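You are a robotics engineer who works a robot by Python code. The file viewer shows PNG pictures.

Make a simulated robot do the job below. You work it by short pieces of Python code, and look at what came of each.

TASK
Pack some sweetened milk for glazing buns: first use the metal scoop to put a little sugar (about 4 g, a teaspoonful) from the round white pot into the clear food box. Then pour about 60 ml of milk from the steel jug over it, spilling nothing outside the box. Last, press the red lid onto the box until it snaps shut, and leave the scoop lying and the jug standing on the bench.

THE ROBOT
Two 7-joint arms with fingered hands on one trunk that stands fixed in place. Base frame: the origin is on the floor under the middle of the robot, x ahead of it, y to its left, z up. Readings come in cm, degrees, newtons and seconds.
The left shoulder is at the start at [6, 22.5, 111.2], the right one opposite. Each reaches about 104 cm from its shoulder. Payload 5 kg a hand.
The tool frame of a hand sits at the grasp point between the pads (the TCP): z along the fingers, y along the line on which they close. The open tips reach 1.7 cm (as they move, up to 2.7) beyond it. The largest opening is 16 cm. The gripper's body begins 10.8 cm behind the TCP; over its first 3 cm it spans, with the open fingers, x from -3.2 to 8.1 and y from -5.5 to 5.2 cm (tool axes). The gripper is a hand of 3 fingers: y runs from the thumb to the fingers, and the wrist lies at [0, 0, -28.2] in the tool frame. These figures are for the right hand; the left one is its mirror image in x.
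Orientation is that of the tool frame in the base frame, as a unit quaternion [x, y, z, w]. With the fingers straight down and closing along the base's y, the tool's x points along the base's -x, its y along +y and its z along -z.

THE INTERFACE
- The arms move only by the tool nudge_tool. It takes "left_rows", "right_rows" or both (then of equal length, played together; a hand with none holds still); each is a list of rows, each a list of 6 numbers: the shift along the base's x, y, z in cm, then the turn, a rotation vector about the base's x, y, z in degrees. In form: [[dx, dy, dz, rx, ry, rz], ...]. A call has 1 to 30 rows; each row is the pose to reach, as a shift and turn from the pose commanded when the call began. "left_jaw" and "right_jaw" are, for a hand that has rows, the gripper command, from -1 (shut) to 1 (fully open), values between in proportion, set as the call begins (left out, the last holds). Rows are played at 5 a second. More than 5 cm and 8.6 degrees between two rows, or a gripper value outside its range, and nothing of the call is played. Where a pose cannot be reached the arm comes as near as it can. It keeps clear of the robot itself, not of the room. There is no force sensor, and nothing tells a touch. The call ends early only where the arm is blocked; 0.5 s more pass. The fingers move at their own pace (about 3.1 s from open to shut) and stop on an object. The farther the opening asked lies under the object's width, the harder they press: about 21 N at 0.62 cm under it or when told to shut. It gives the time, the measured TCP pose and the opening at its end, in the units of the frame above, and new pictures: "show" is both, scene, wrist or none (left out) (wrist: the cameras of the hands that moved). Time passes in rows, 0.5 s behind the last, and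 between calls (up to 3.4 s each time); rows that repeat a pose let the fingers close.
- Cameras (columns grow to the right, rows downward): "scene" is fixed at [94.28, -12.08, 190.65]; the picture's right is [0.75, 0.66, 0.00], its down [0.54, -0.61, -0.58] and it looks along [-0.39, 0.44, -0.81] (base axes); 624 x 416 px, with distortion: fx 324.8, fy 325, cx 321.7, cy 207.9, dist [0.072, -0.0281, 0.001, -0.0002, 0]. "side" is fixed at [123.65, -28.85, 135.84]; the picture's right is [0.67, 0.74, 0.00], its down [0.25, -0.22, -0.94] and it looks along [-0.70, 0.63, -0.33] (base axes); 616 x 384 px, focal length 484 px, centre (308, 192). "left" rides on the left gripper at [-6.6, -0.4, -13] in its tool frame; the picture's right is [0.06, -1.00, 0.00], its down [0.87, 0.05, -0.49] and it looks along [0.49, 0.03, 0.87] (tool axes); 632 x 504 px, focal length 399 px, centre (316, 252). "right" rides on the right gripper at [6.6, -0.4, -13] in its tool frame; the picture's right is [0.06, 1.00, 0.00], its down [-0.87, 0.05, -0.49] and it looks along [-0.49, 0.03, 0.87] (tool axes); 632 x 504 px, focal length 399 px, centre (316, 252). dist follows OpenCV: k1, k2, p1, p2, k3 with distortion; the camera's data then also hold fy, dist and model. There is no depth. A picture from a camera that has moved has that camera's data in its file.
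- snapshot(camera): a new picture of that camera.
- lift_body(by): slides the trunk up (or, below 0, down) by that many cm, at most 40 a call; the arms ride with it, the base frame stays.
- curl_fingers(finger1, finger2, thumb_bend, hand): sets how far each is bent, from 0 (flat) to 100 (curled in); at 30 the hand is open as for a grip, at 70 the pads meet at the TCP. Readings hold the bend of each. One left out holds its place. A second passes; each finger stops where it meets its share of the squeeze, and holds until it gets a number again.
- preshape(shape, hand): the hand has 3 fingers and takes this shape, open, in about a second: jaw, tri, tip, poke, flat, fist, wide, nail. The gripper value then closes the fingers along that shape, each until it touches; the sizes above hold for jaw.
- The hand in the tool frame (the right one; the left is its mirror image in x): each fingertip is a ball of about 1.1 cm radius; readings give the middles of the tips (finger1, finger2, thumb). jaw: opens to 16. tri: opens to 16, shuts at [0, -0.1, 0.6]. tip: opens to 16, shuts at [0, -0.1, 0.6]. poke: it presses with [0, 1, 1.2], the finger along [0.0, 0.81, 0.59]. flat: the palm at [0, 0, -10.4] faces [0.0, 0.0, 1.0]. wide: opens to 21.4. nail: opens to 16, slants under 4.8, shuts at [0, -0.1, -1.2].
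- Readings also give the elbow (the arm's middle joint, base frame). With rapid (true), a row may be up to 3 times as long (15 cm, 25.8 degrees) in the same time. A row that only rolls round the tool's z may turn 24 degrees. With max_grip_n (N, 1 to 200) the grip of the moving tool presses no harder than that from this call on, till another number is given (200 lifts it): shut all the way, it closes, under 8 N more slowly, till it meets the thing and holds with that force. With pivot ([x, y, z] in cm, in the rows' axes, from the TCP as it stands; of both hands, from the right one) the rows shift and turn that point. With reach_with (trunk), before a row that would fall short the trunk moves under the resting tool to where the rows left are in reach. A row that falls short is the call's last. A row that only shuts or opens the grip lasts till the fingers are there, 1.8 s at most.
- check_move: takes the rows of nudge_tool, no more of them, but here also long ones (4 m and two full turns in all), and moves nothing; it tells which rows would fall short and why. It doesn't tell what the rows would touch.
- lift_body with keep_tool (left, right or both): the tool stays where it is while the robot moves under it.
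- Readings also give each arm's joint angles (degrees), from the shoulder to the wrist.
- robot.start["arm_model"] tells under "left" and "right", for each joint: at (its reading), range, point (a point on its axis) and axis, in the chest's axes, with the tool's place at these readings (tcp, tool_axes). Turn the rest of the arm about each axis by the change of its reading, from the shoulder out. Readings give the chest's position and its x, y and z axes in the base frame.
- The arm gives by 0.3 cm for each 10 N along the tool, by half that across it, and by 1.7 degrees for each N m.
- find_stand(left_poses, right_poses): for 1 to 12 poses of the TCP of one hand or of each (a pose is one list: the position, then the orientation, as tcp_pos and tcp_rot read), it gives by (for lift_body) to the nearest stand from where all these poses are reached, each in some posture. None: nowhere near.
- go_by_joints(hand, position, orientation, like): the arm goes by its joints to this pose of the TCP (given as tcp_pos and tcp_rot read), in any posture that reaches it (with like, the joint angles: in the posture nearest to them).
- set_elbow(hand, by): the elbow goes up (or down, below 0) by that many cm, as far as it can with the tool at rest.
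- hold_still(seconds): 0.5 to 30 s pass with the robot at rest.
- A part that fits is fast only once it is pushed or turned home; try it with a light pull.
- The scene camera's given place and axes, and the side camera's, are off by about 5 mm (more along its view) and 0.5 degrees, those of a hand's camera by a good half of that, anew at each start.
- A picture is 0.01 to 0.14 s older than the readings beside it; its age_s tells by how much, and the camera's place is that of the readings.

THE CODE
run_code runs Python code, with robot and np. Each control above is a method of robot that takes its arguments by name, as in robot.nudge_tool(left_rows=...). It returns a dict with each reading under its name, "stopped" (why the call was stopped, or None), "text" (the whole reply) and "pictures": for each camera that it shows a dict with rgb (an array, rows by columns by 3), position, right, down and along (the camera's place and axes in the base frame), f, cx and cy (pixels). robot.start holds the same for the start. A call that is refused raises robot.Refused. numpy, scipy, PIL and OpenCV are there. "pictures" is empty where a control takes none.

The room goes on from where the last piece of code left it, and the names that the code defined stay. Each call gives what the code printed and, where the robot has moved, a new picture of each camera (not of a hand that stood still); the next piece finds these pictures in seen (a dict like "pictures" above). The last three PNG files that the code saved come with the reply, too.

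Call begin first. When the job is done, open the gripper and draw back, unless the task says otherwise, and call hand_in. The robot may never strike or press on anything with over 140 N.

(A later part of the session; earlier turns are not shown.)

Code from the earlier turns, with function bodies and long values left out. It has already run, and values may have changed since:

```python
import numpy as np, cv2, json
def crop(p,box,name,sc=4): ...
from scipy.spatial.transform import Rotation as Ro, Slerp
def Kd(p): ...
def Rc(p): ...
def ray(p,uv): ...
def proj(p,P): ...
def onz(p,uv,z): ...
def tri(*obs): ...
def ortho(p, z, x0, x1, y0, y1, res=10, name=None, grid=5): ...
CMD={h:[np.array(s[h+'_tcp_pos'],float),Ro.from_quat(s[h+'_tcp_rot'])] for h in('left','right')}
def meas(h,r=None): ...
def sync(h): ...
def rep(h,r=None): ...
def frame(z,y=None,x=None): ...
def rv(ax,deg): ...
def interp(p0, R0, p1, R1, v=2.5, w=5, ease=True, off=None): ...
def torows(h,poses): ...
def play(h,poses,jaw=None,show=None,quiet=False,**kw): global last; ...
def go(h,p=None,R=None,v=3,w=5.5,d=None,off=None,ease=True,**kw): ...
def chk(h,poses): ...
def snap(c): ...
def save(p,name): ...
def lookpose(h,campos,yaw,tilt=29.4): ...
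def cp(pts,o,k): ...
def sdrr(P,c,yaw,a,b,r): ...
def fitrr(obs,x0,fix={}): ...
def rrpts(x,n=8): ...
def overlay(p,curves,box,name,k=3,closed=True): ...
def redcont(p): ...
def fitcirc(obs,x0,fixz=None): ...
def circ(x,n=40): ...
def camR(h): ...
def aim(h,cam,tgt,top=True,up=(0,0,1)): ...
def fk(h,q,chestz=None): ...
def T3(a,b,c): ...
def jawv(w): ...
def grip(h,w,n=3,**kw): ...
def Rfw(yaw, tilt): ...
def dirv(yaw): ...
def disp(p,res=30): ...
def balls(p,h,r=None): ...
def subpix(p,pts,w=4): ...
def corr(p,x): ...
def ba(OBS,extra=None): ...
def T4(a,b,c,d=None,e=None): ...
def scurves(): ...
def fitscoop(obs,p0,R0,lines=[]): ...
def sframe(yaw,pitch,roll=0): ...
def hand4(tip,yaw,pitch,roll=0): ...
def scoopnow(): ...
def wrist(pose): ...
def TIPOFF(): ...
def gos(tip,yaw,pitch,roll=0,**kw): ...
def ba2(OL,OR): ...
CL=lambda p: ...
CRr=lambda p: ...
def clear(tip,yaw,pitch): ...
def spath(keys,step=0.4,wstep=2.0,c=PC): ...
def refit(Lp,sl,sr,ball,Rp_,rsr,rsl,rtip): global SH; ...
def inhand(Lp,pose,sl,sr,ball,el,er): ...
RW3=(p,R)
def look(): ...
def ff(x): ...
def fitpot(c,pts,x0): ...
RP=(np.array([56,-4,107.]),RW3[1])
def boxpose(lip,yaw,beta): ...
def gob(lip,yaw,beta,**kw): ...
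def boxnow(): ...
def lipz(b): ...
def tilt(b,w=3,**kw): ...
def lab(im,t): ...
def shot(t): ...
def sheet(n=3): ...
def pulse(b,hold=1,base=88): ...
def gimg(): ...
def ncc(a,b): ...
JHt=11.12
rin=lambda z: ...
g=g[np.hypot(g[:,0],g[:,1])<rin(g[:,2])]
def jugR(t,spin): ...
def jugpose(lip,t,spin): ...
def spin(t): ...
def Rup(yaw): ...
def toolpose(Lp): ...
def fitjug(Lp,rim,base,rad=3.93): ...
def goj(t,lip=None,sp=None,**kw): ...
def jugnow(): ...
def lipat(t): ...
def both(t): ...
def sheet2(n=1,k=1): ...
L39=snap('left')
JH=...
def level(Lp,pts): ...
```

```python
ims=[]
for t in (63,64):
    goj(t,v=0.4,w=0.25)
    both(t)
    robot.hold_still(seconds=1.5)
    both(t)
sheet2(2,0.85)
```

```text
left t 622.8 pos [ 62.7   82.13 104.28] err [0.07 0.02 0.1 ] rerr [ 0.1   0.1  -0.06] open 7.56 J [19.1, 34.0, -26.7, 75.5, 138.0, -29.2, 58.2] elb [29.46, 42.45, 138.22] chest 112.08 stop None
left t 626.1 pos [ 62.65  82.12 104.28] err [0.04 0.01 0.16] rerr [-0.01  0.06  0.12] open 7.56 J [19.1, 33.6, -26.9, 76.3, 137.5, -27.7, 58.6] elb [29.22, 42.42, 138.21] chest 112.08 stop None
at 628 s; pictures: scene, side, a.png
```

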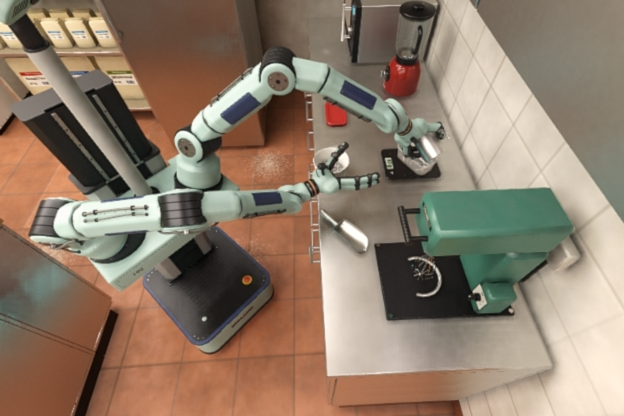

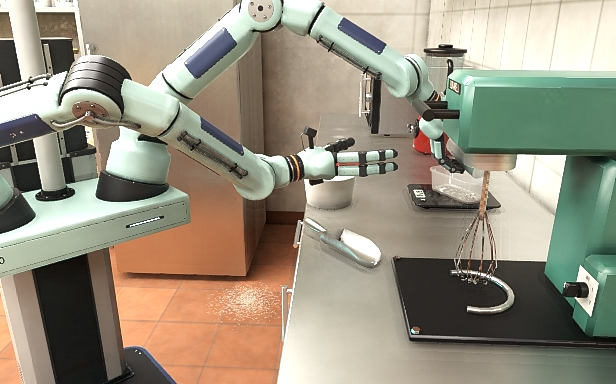

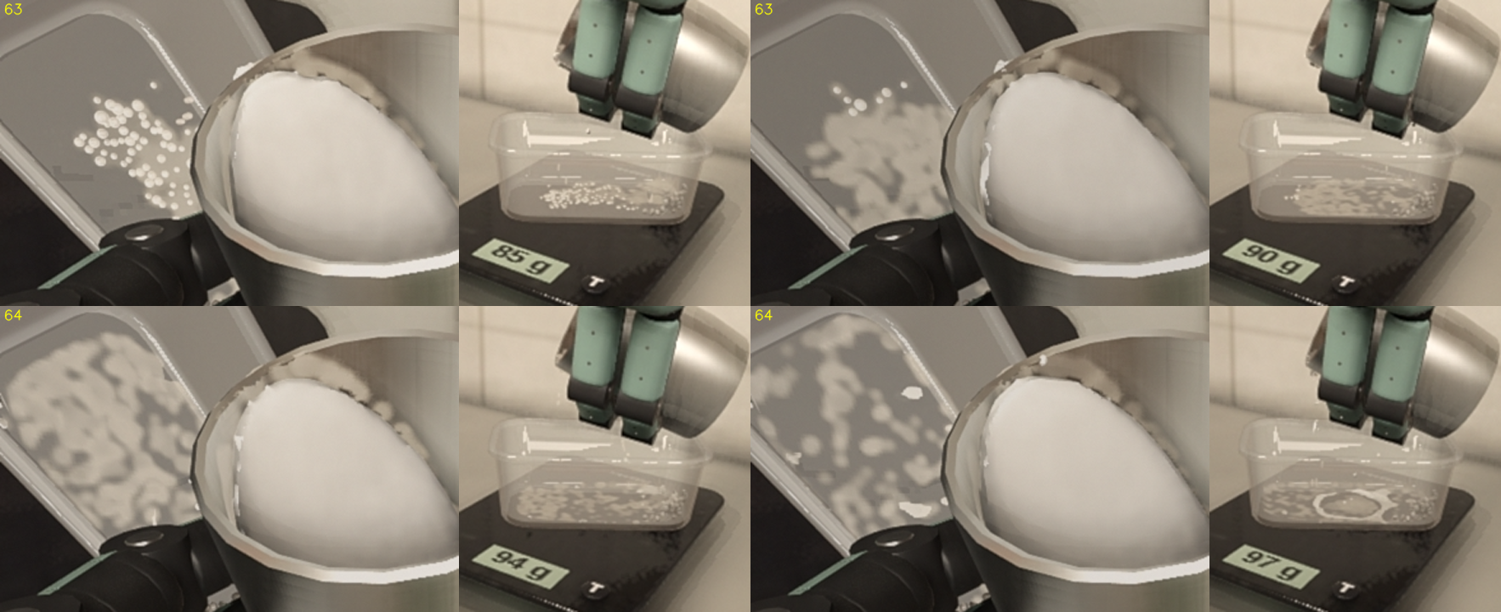

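```python
ims=[]
both(64)
for t in (65,66):
    goj(t,v=0.4,w=0.25)
    robot.hold_still(seconds=1.0)
    both(t)
robot.hold_still(seconds=2.0)
both(66)
sheet2(2,0.85)
```

```text
left t 633.3 pos [ 62.59  82.05 104.23] err [-0.   -0.07  0.17] rerr [-0.19  0.24  0.13] open 7.56 J [19.7, 33.4, -26.5, 76.5, 137.7, -26.8, 58.4] elb [29.07, 43.09, 138.25] chest 112.08 stop None
left t 636.4 pos [ 62.77  81.99 104.07] err [ 0.2  -0.13  0.07] rerr [-0.09  0.07  0.14] open 7.56 J [19.4, 33.1, -27.0, 77.3, 137.1, -25.3, 59.2] elb [28.86, 42.86, 138.42] chest 112.08 stop None
at 640 s; pictures: scene, side, a.png
```

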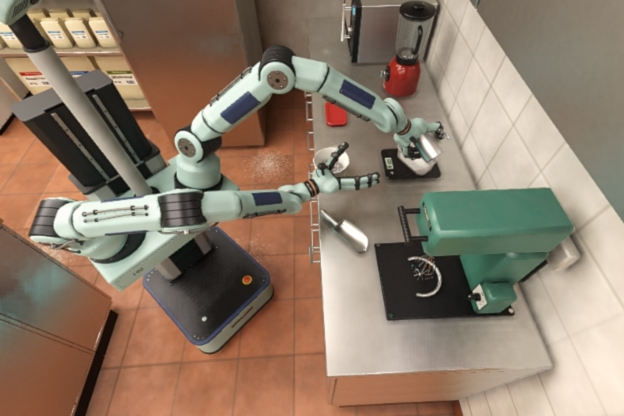

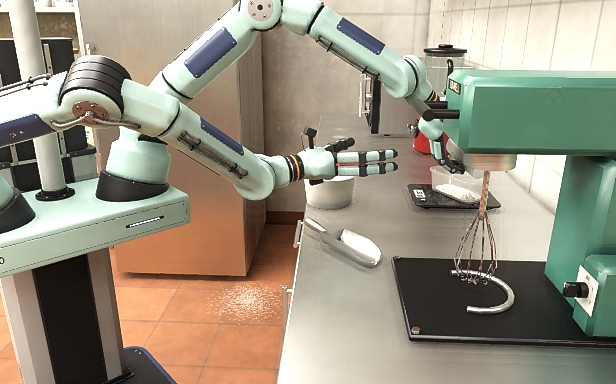

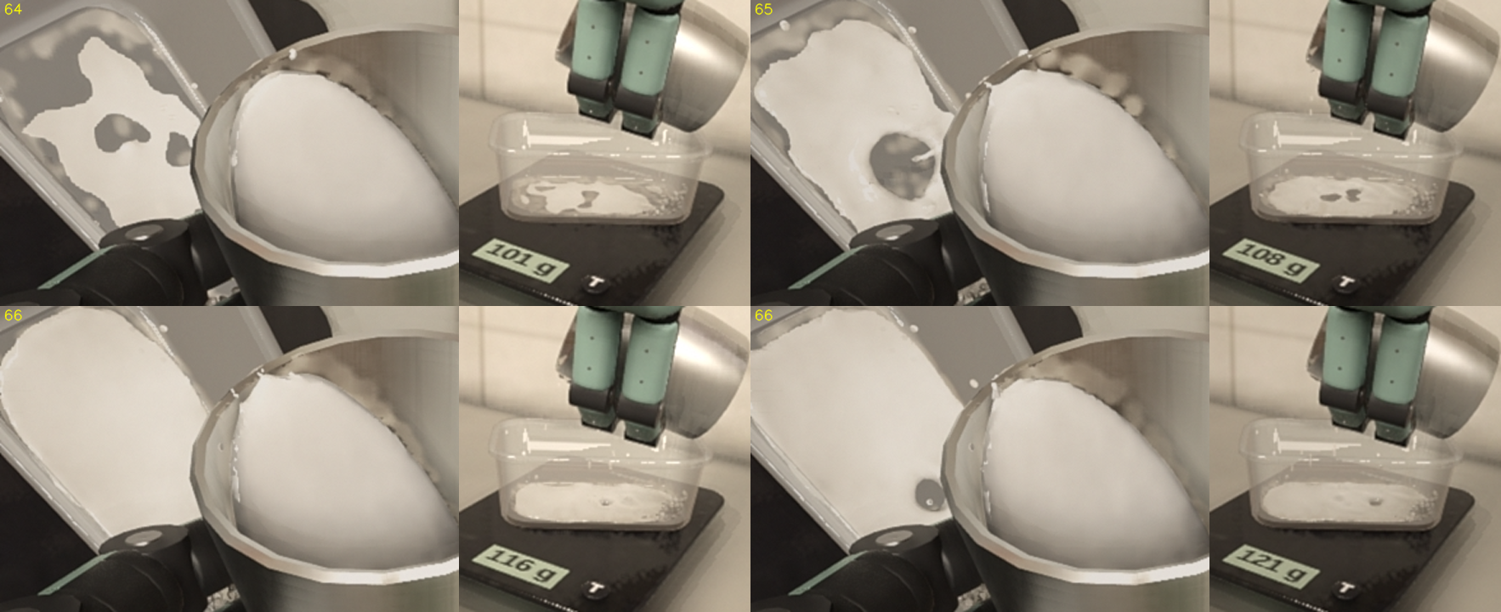

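```python
ims=[]
both(66)
for t in (67,67.7):
    goj(t,v=0.4,w=0.25)
    both(t)
robot.hold_still(seconds=1.0)
both(67.7)
sheet2(2,0.85)
```

```text
left t 645.5 pos [ 62.55  82.05 104.  ] err [-0.   -0.08  0.06] rerr [ 0.14 -0.04  0.2 ] open 7.56 J [18.8, 33.0, -28.1, 78.3, 135.9, -23.4, 60.4] elb [28.68, 42.55, 138.25] chest 112.08 stop None
left t 646.9 pos [ 62.51  82.03 104.  ] err [-0.02 -0.1   0.1 ] rerr [0.15 0.16 0.22] open 7.56 J [18.7, 32.8, -28.4, 78.7, 135.5, -22.5, 60.7] elb [28.77, 42.45, 138.67] chest 112.08 stop None
at 649 s; pictures: scene, side, a.png
```

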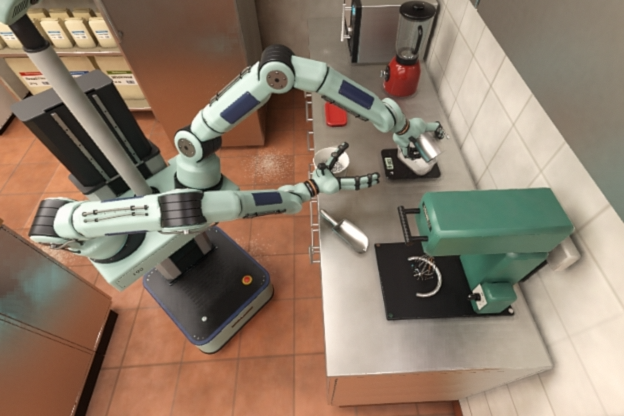

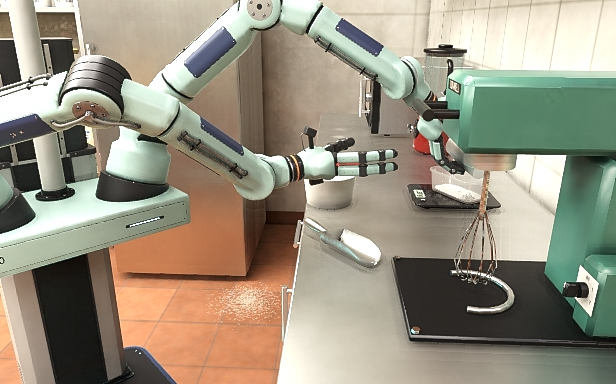

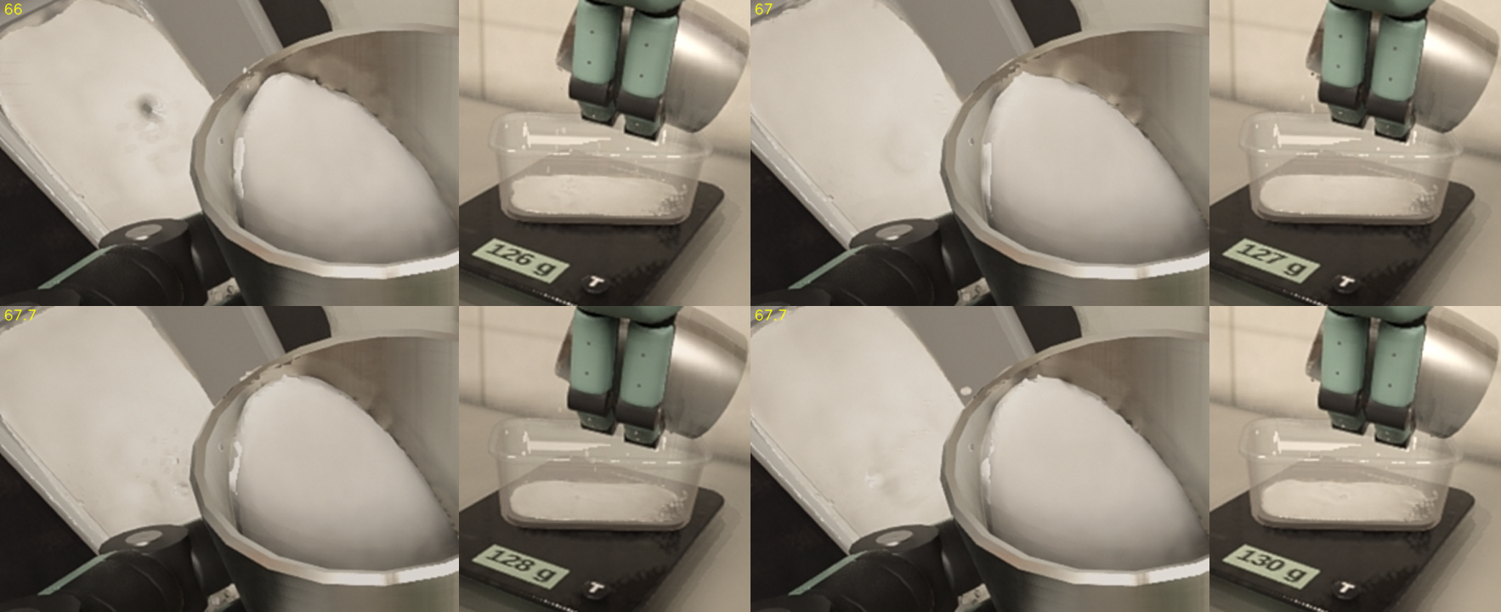

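```python
ims=[]
both(67.7)
goj(68.4,v=0.4,w=0.25)
both(68.4)
sheet2(2,0.85)
```

```text
left t 653.9 pos [ 62.48  82.03 104.03] err [-0.04 -0.1   0.17] rerr [-0.22 -0.02  0.18] open 7.55 J [19.4, 32.5, -27.7, 78.9, 135.9, -21.9, 60.3] elb [28.41, 42.82, 138.78] chest 112.08 stop None
at 654 s; pictures: scene, side, a.png
```

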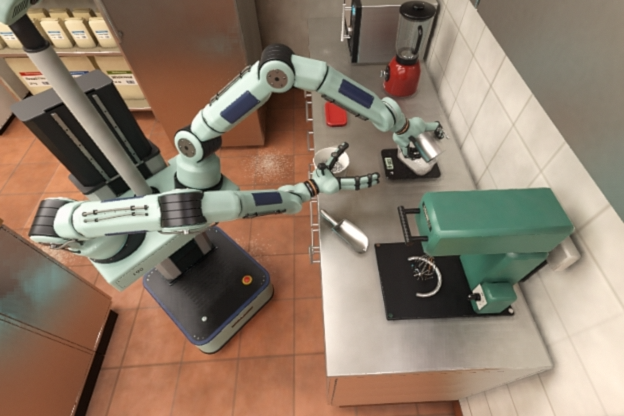

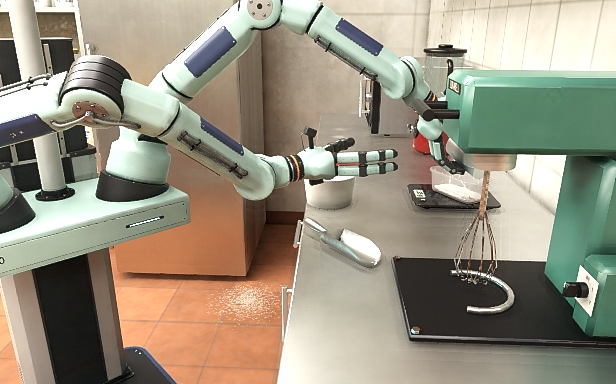

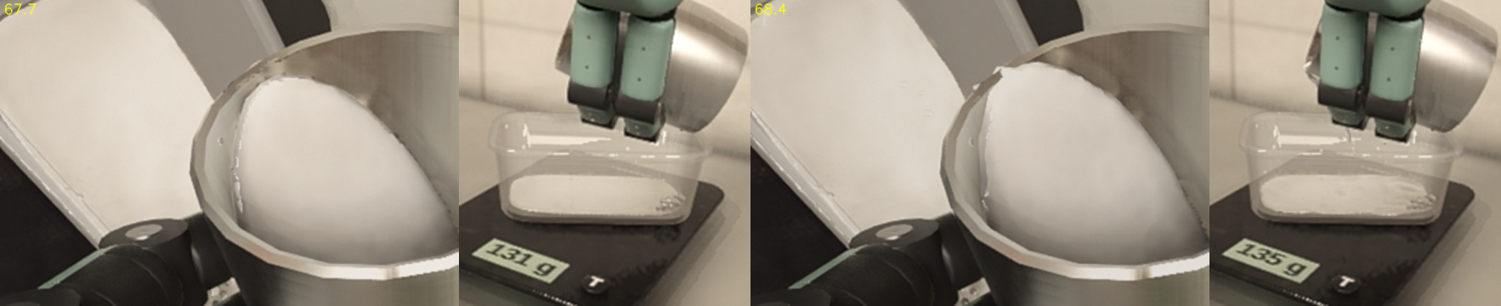

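```python
ims=[]
both(68.4)
robot.hold_still(seconds=0.7)
both(68.4)
sheet2(2,0.85)
```

```text
at 659 s; pictures: scene, side, a.png
```

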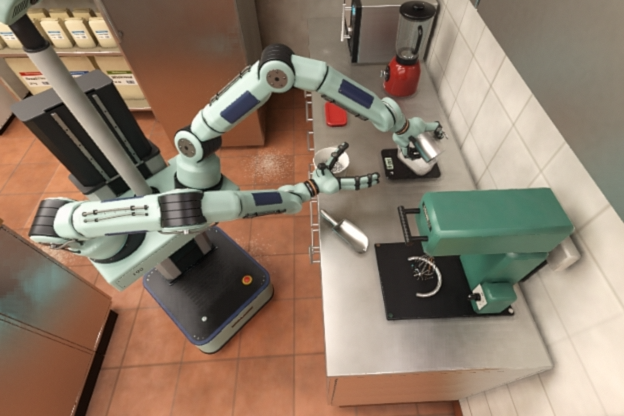

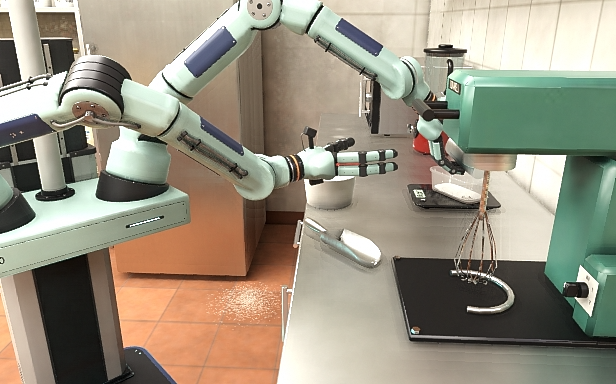

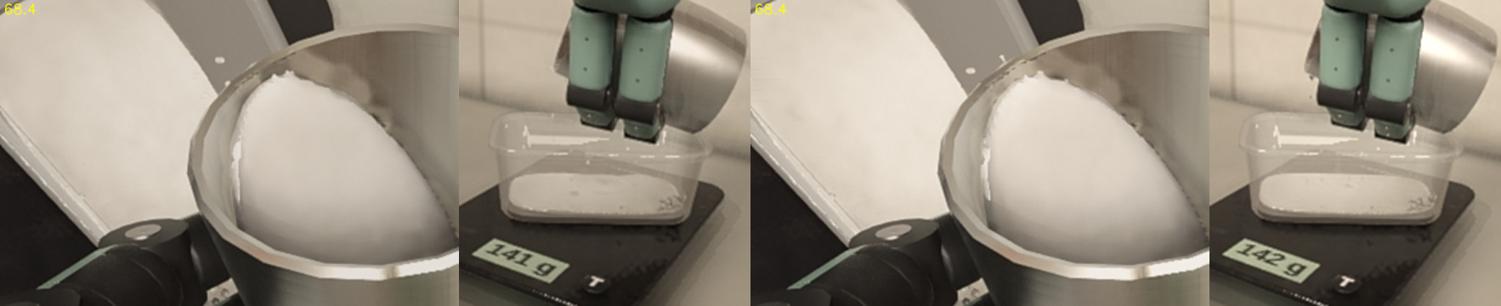

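```python
ims=[]
both(68.4)
goj(63,v=0.5,w=0.5)
both(63)
robot.hold_still(seconds=3)
both(63)
robot.hold_still(seconds=2)
both(63)
sheet2(2,0.85)
```

```text
left t 666.1 pos [ 62.76  81.99 104.25] err [ 0.13 -0.12  0.07] rerr [ 0.19 -0.36  0.02] open 7.49 J [19.0, 33.7, -26.8, 76.0, 137.2, -28.5, 58.9] elb [29.34, 42.76, 137.9] chest 112.08 stop None
at 671 s; pictures: scene, left, side, a.png
```

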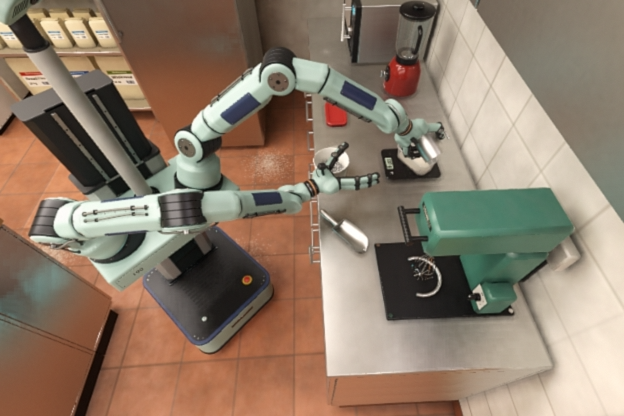

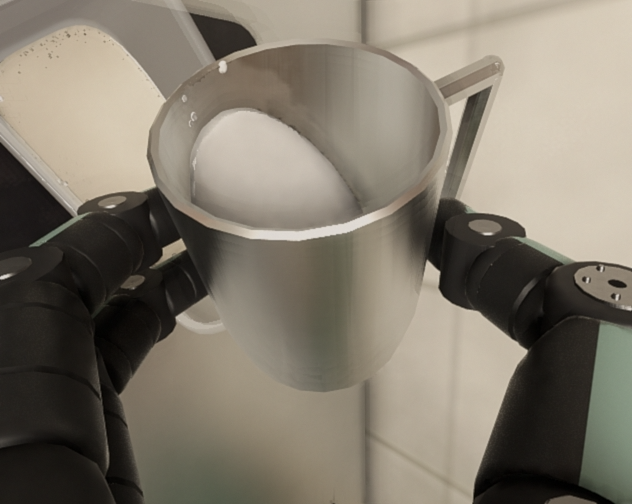

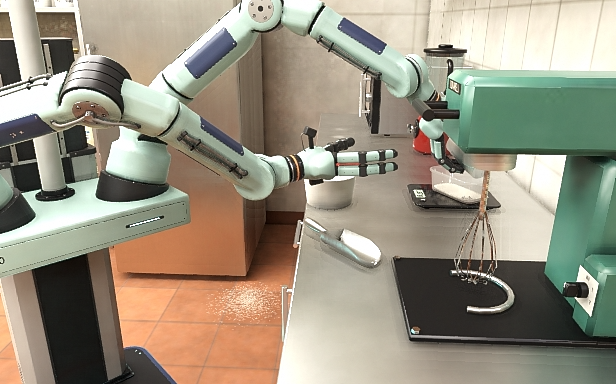

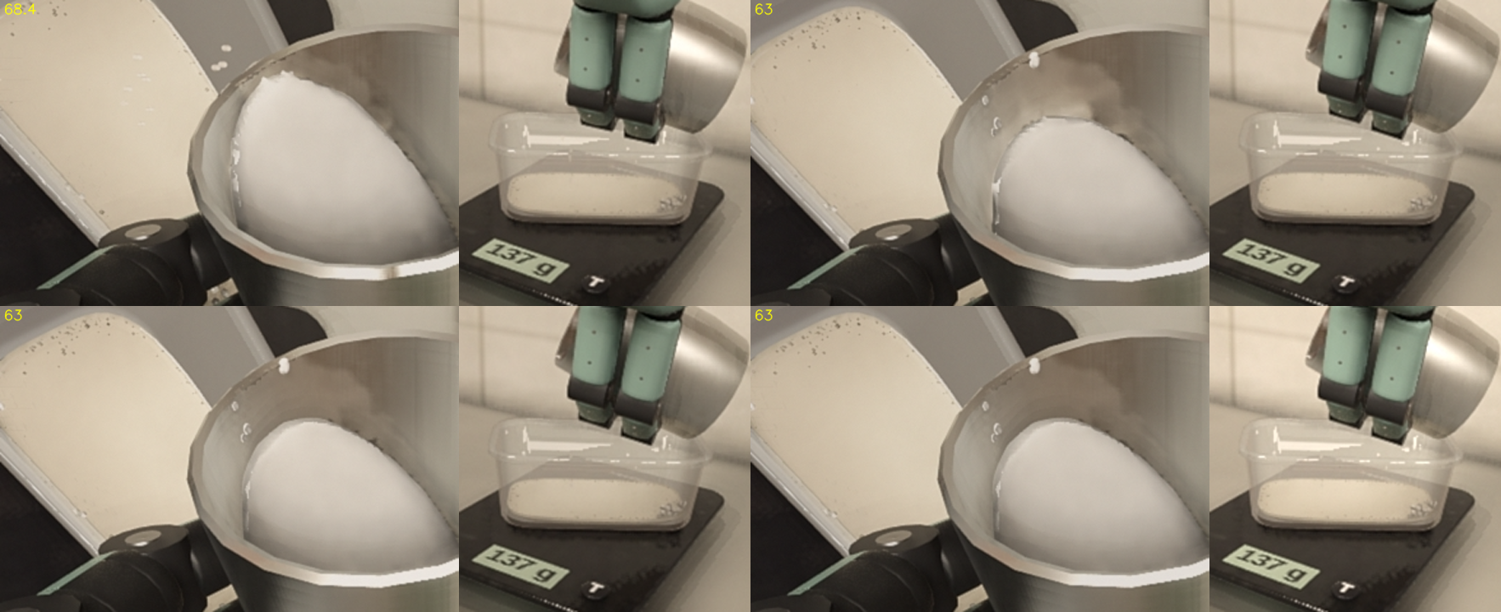

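```python
l=snap('left');q=CRr(snap('right'))
crop(q,(200,180,460,360),'a.png',5)
crop(l,(0,0,400,280),'b.png',3)
```

```text
at 671 s; pictures: a.png, b.png
```

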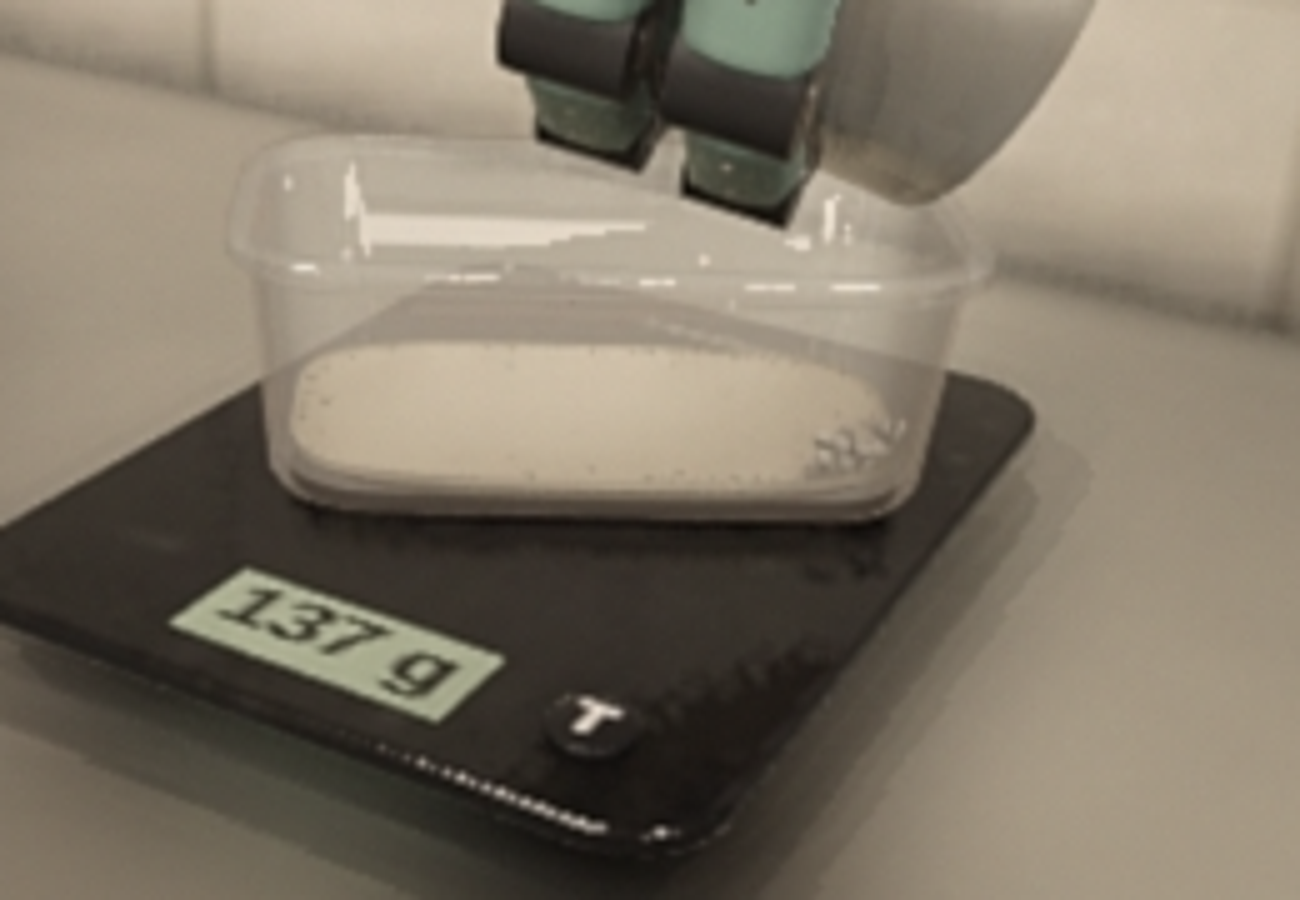

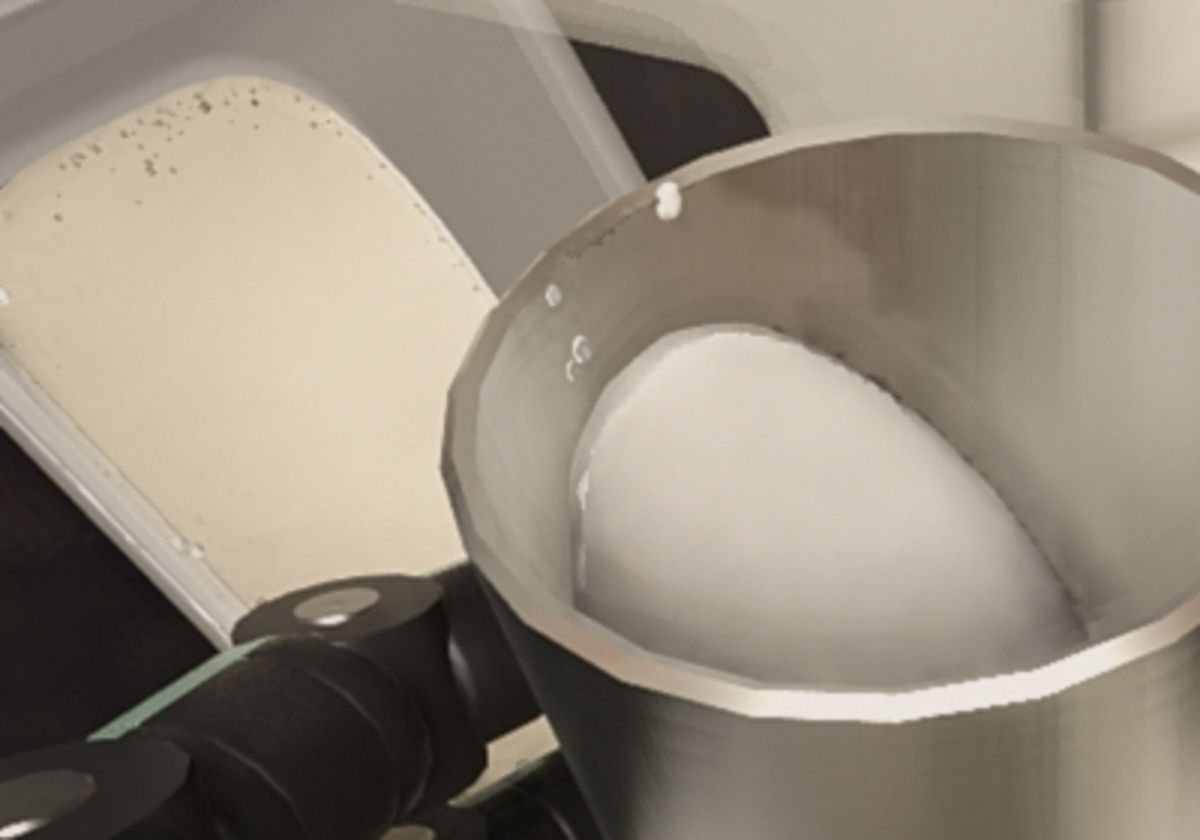

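```python
rim=np.array([(443,470),(455,380),(500,305),(605,205),(700,158),(810,128),(930,118),(1060,125),(1150,150),(470,565),(520,625),(620,680),(760,715),(900,722),(1050,700),(1190,645)])/3
crop(l,(380,20,520,260),'a.png',4)
JHn=fitjug(l,list(rim)+[(451,120),(447,160)],[(300,390),(330,391),(360,383),(275,382)])
JHold=JH;JH=JHn
level(l,np.array([(735,325),(650,345),(595,412),(850,362),(980,470),(1080,620)])/3)
print(jugnow()[0], (JHn[1]*JHold[1].inv()).magnitude()*57.3)
```

```text
shift [-0.05  0.08  0.01] rot [-0.04 -0.07] res [-0.91 -1.17 -2.01  0.57  1.2   0.83 -0.61  0.6  -0.12  0.51  1.02  0.01 -0.76 -0.45  0.3   0.96 -1.78 -0.65  0.44  0.28  0.89  1.22 -0.1  -0.21 -0.06]
edge z [103.   102.97 102.95 103.08 103.2  103.2 ] lip [ 56.05  83.41 103.71] tilt 63.15199896149864 dir 167.1914072672789 vol 136.48793600000002
[ 67.34  80.85 101.73] 0.0814308055605022
at 671 s; pictures: a.png
```

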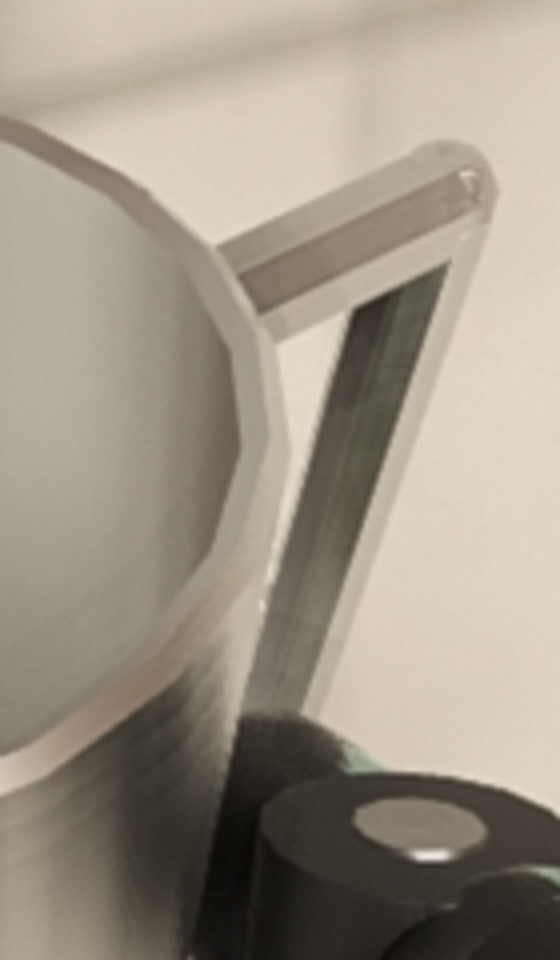

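```python
JH=JHold
ims=[]
goj(67,v=0.4,w=0.35)
both(67)
goj(68.4,v=0.4,w=0.2)
both(68.4)
goj(69.0,v=0.4,w=0.15)
both(69.0)
robot.hold_still(seconds=1.0)
both(69.0)
sheet2(2,0.85)
```

```text
left t 675.2 pos [ 62.53  82.06 104.07] err [-0.02 -0.07  0.13] rerr [0.08 0.14 0.14] open 7.49 J [19.0, 32.8, -27.8, 78.4, 135.5, -23.5, 60.5] elb [28.48, 42.53, 138.61] chest 112.08 stop None
left t 678.2 pos [ 62.48  82.05 104.03] err [-0.04 -0.08  0.17] rerr [-0.07 -0.02  0.05] open 7.49 J [19.6, 32.5, -27.6, 79.0, 135.4, -21.7, 60.6] elb [28.63, 42.7, 138.36] chest 112.08 stop None
left t 680.2 pos [ 62.51  82.04 104.01] err [ 0.01 -0.1   0.19] rerr [-0.13  0.04  0.2 ] open 7.48 J [19.5, 32.4, -27.8, 79.4, 135.1, -20.8, 61.0] elb [28.45, 42.82, 138.67] chest 112.08 stop None
at 682 s; pictures: scene, left, side, a.png
```

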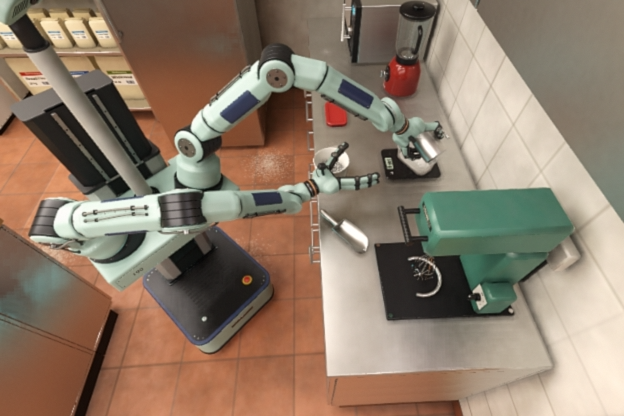

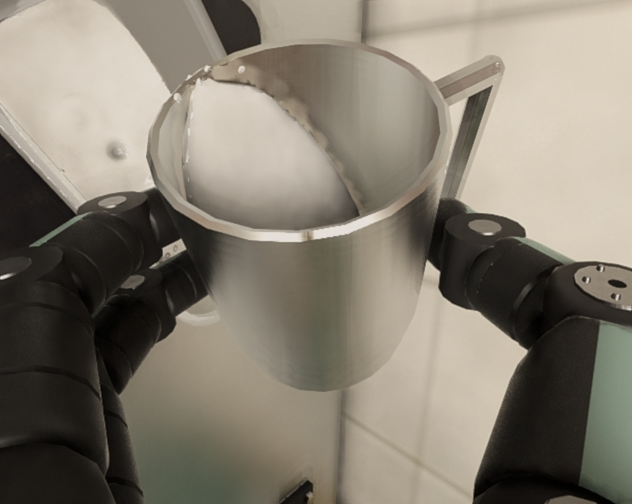

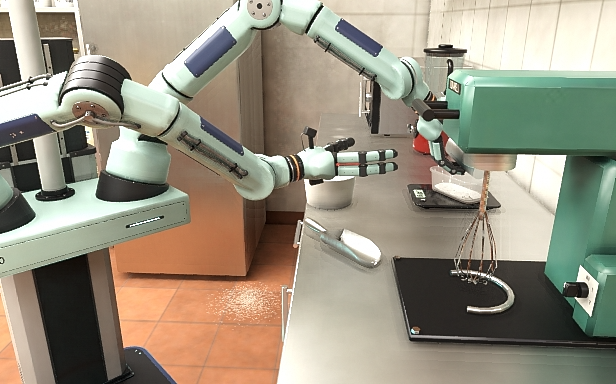

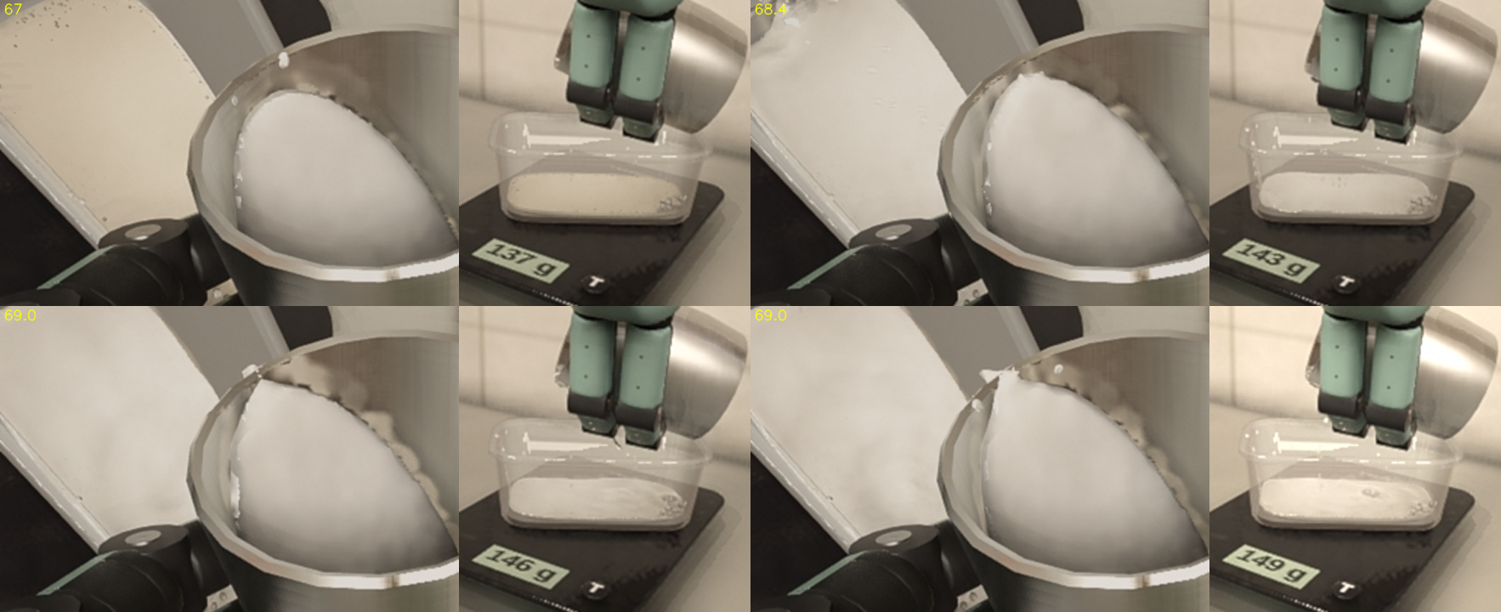

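```python
ims=[]
both(69)
goj(63,v=0.6,w=0.7)
both(63)
robot.hold_still(seconds=4)
both(63)
robot.hold_still(seconds=3)
both(63)
sheet2(2,0.85)
```

```text
left t 688.5 pos [ 62.79  82.05 104.38] err [ 0.16 -0.06  0.2 ] rerr [-0.22 -0.16  0.18] open 7.48 J [19.7, 33.6, -25.8, 75.6, 137.5, -29.2, 58.6] elb [28.97, 42.72, 138.2] chest 112.08 stop None
at 696 s; pictures: scene, left, side, a.png
```

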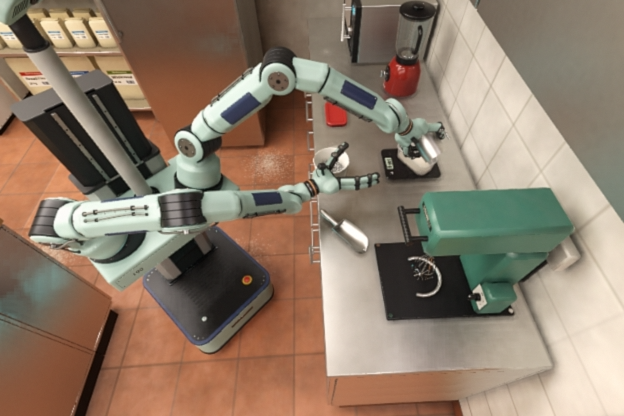

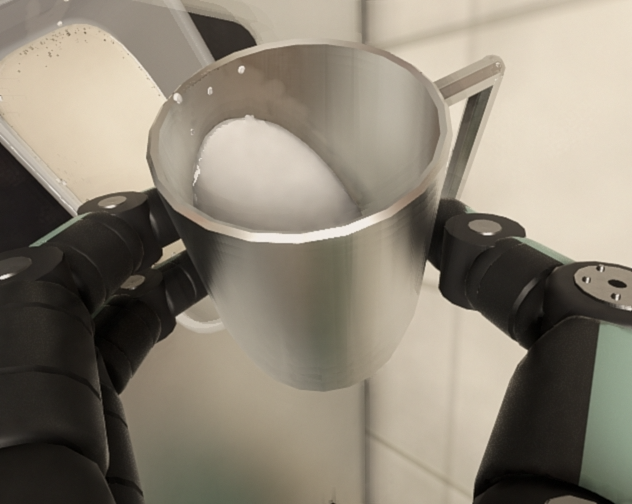

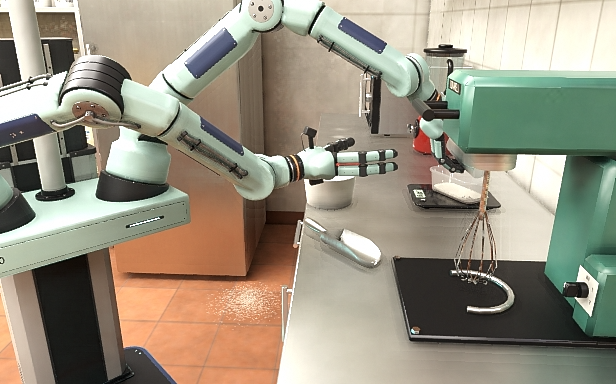

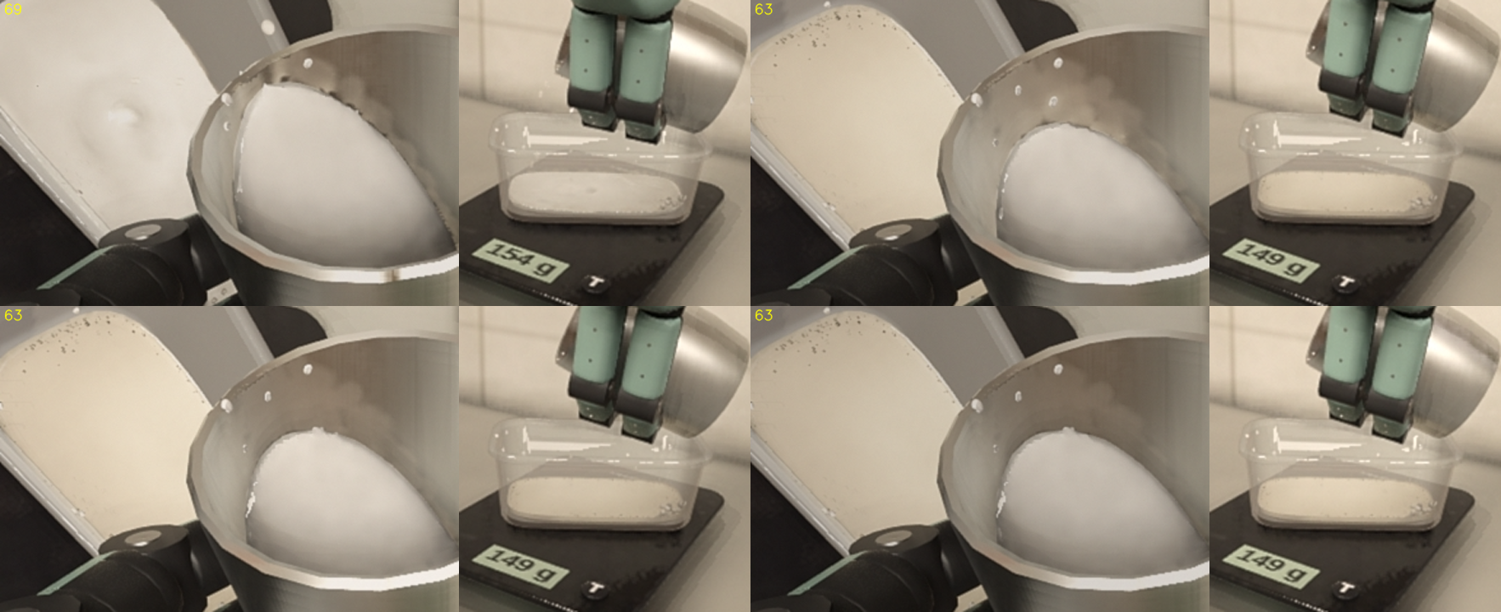

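```python
ims=[]
for t in (55,45,35,20):
    goj(t,v=1.0,w=1.5)
    both(t)
sheet2(2,0.85)
```

```text
left t 697.7 pos [ 62.67  82.03 104.79] err [-0.01 -0.07  0.24] rerr [-0.   -0.04  0.06] open 7.48 J [19.5, 36.1, -24.1, 70.2, 140.5, -40.0, 55.4] elb [30.51, 42.58, 136.65] chest 112.08 stop None
left t 700.5 pos [ 62.53  82.05 105.06] err [-0.04 -0.07  0.21] rerr [-0.02  0.23 -0.14] open 7.48 J [19.0, 40.0, -23.2, 63.0, 143.7, -52.6, 51.8] elb [32.35, 42.53, 135.04] chest 112.08 stop None
left t 704.2 pos [ 62.36  82.13 105.09] err [ 0.09 -0.07  0.13] rerr [-0.16 -0.15  0.02] open 7.52 J [13.2, 39.6, -30.4, 72.6, 125.7, -44.0, 55.1] elb [33.04, 40.39, 136.26] chest 112.08 stop None
left t 709.3 pos [ 61.48  82.33 104.81] err [-0.   -0.07  0.08] rerr [-0.06 -0.03 -0.06] open 7.52 J [6.3, 39.5, -41.8, 85.5, 93.1, -32.2, 64.4] elb [33.22, 37.87, 137.44] chest 112.08 stop None
at 709 s; pictures: scene, left, side, a.png
```

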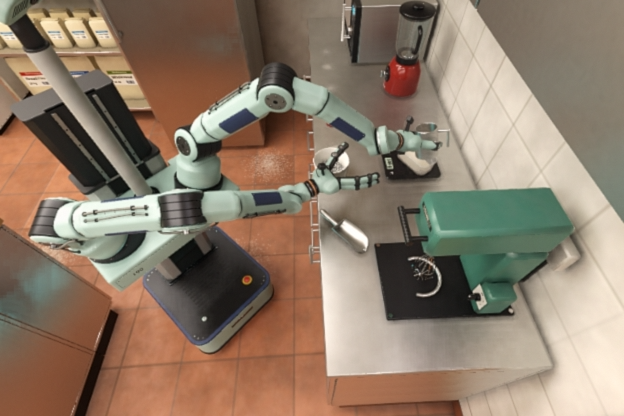

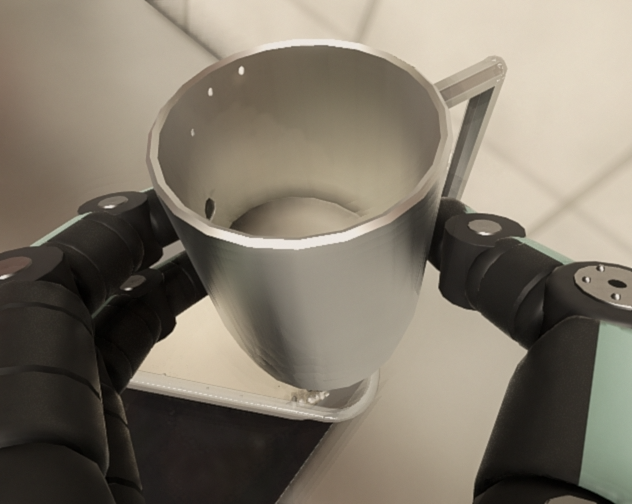

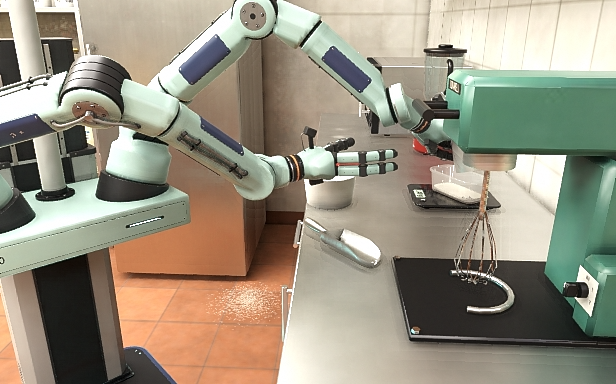

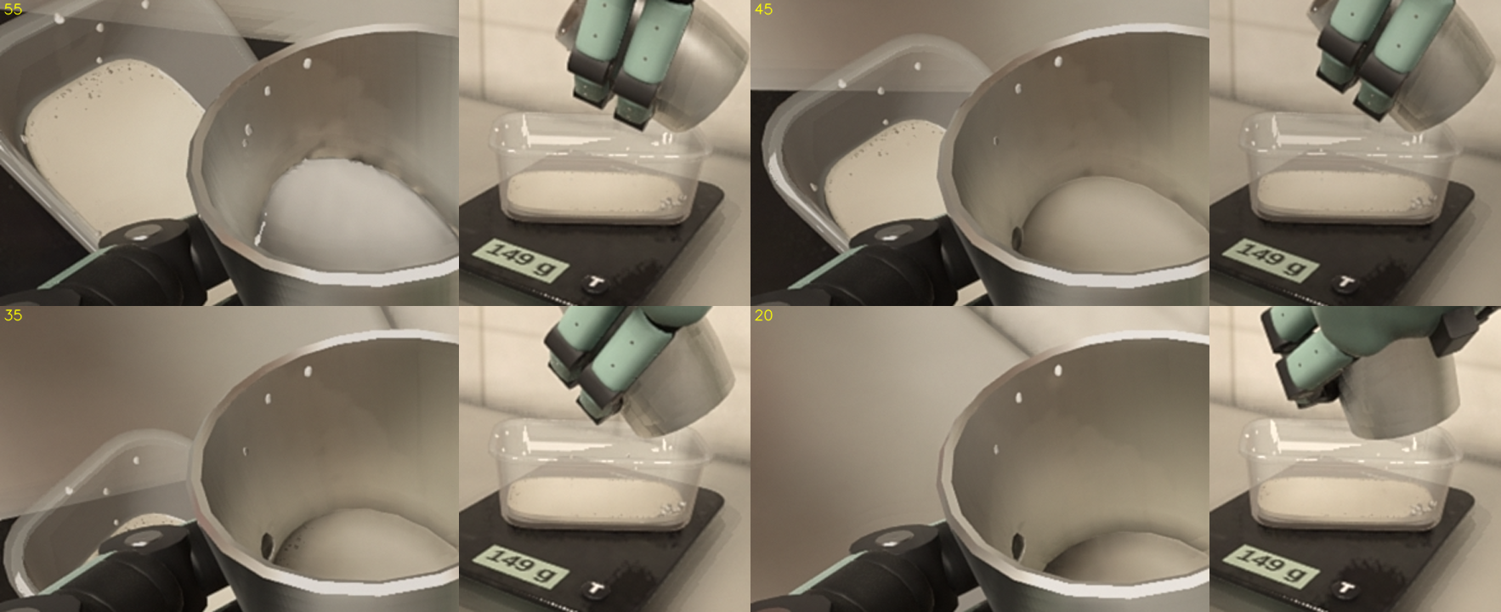

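```python
goj(0,lip=lipat(0)+[0,0,2],v=1.0,w=1.5)
print(CMD['right'][0],RW3[0],RP[0],CMD['left'][0])
print(Ro.as_euler(CMD['right'][1],'zyx',degrees=True),Ro.as_euler(RW3[1],'zyx',degrees=True),Ro.as_euler(RP[1],'zyx',degrees=True))
q=CRr(snap('right'));crop(q,(200,180,460,360),'a.png',4)
print(chk('right',[(RW3[0]+[0,-6,0],RW3[1]),RP]))
```

```text
left t 715.6 pos [ 59.98  82.63 105.95] err [ 0.12 -0.14  0.23] rerr [ 0.05 -0.15 -0.05] open 7.51 J [8.8, 33.1, -40.8, 93.9, 60.4, -26.7, 61.7] elb [29.69, 39.42, 139.84] chest 112.07 stop None
[ 50.25  55.91 106.71] [ 50.56  35.1  106.29] [ 56.  -4. 107.] [ 59.86  82.77 105.72]
[-91.67  16.47 -84.13] [-92.44   8.33 -73.62] [-92.44   8.33 -73.62]
every row is in reach
right fingertips at the last pose, as now bent (base frame): [[65.0, -5.2, 108.6], [65.1, -4.4, 105.7], [47.1, -2.1, 107.2]]
{'stopped': None, 'text': 'every row is in reach\nright fingertips at the last pose, as now bent (base frame): [[65.0, -5.2, 108.6], [65.1, -4.4, 105.7], [47.1, -2.1, 107.2]]', 'every row is in reach': '', 'right fingertips at the last pose, as now bent (base frame)': [[65.0, -5.2, 108.6], [65.1, -4.4, 105.7], [47.1, -2.1, 107.2]], 'pictures': {}}
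at 716 s; pictures: scene, left, side, a.png
```

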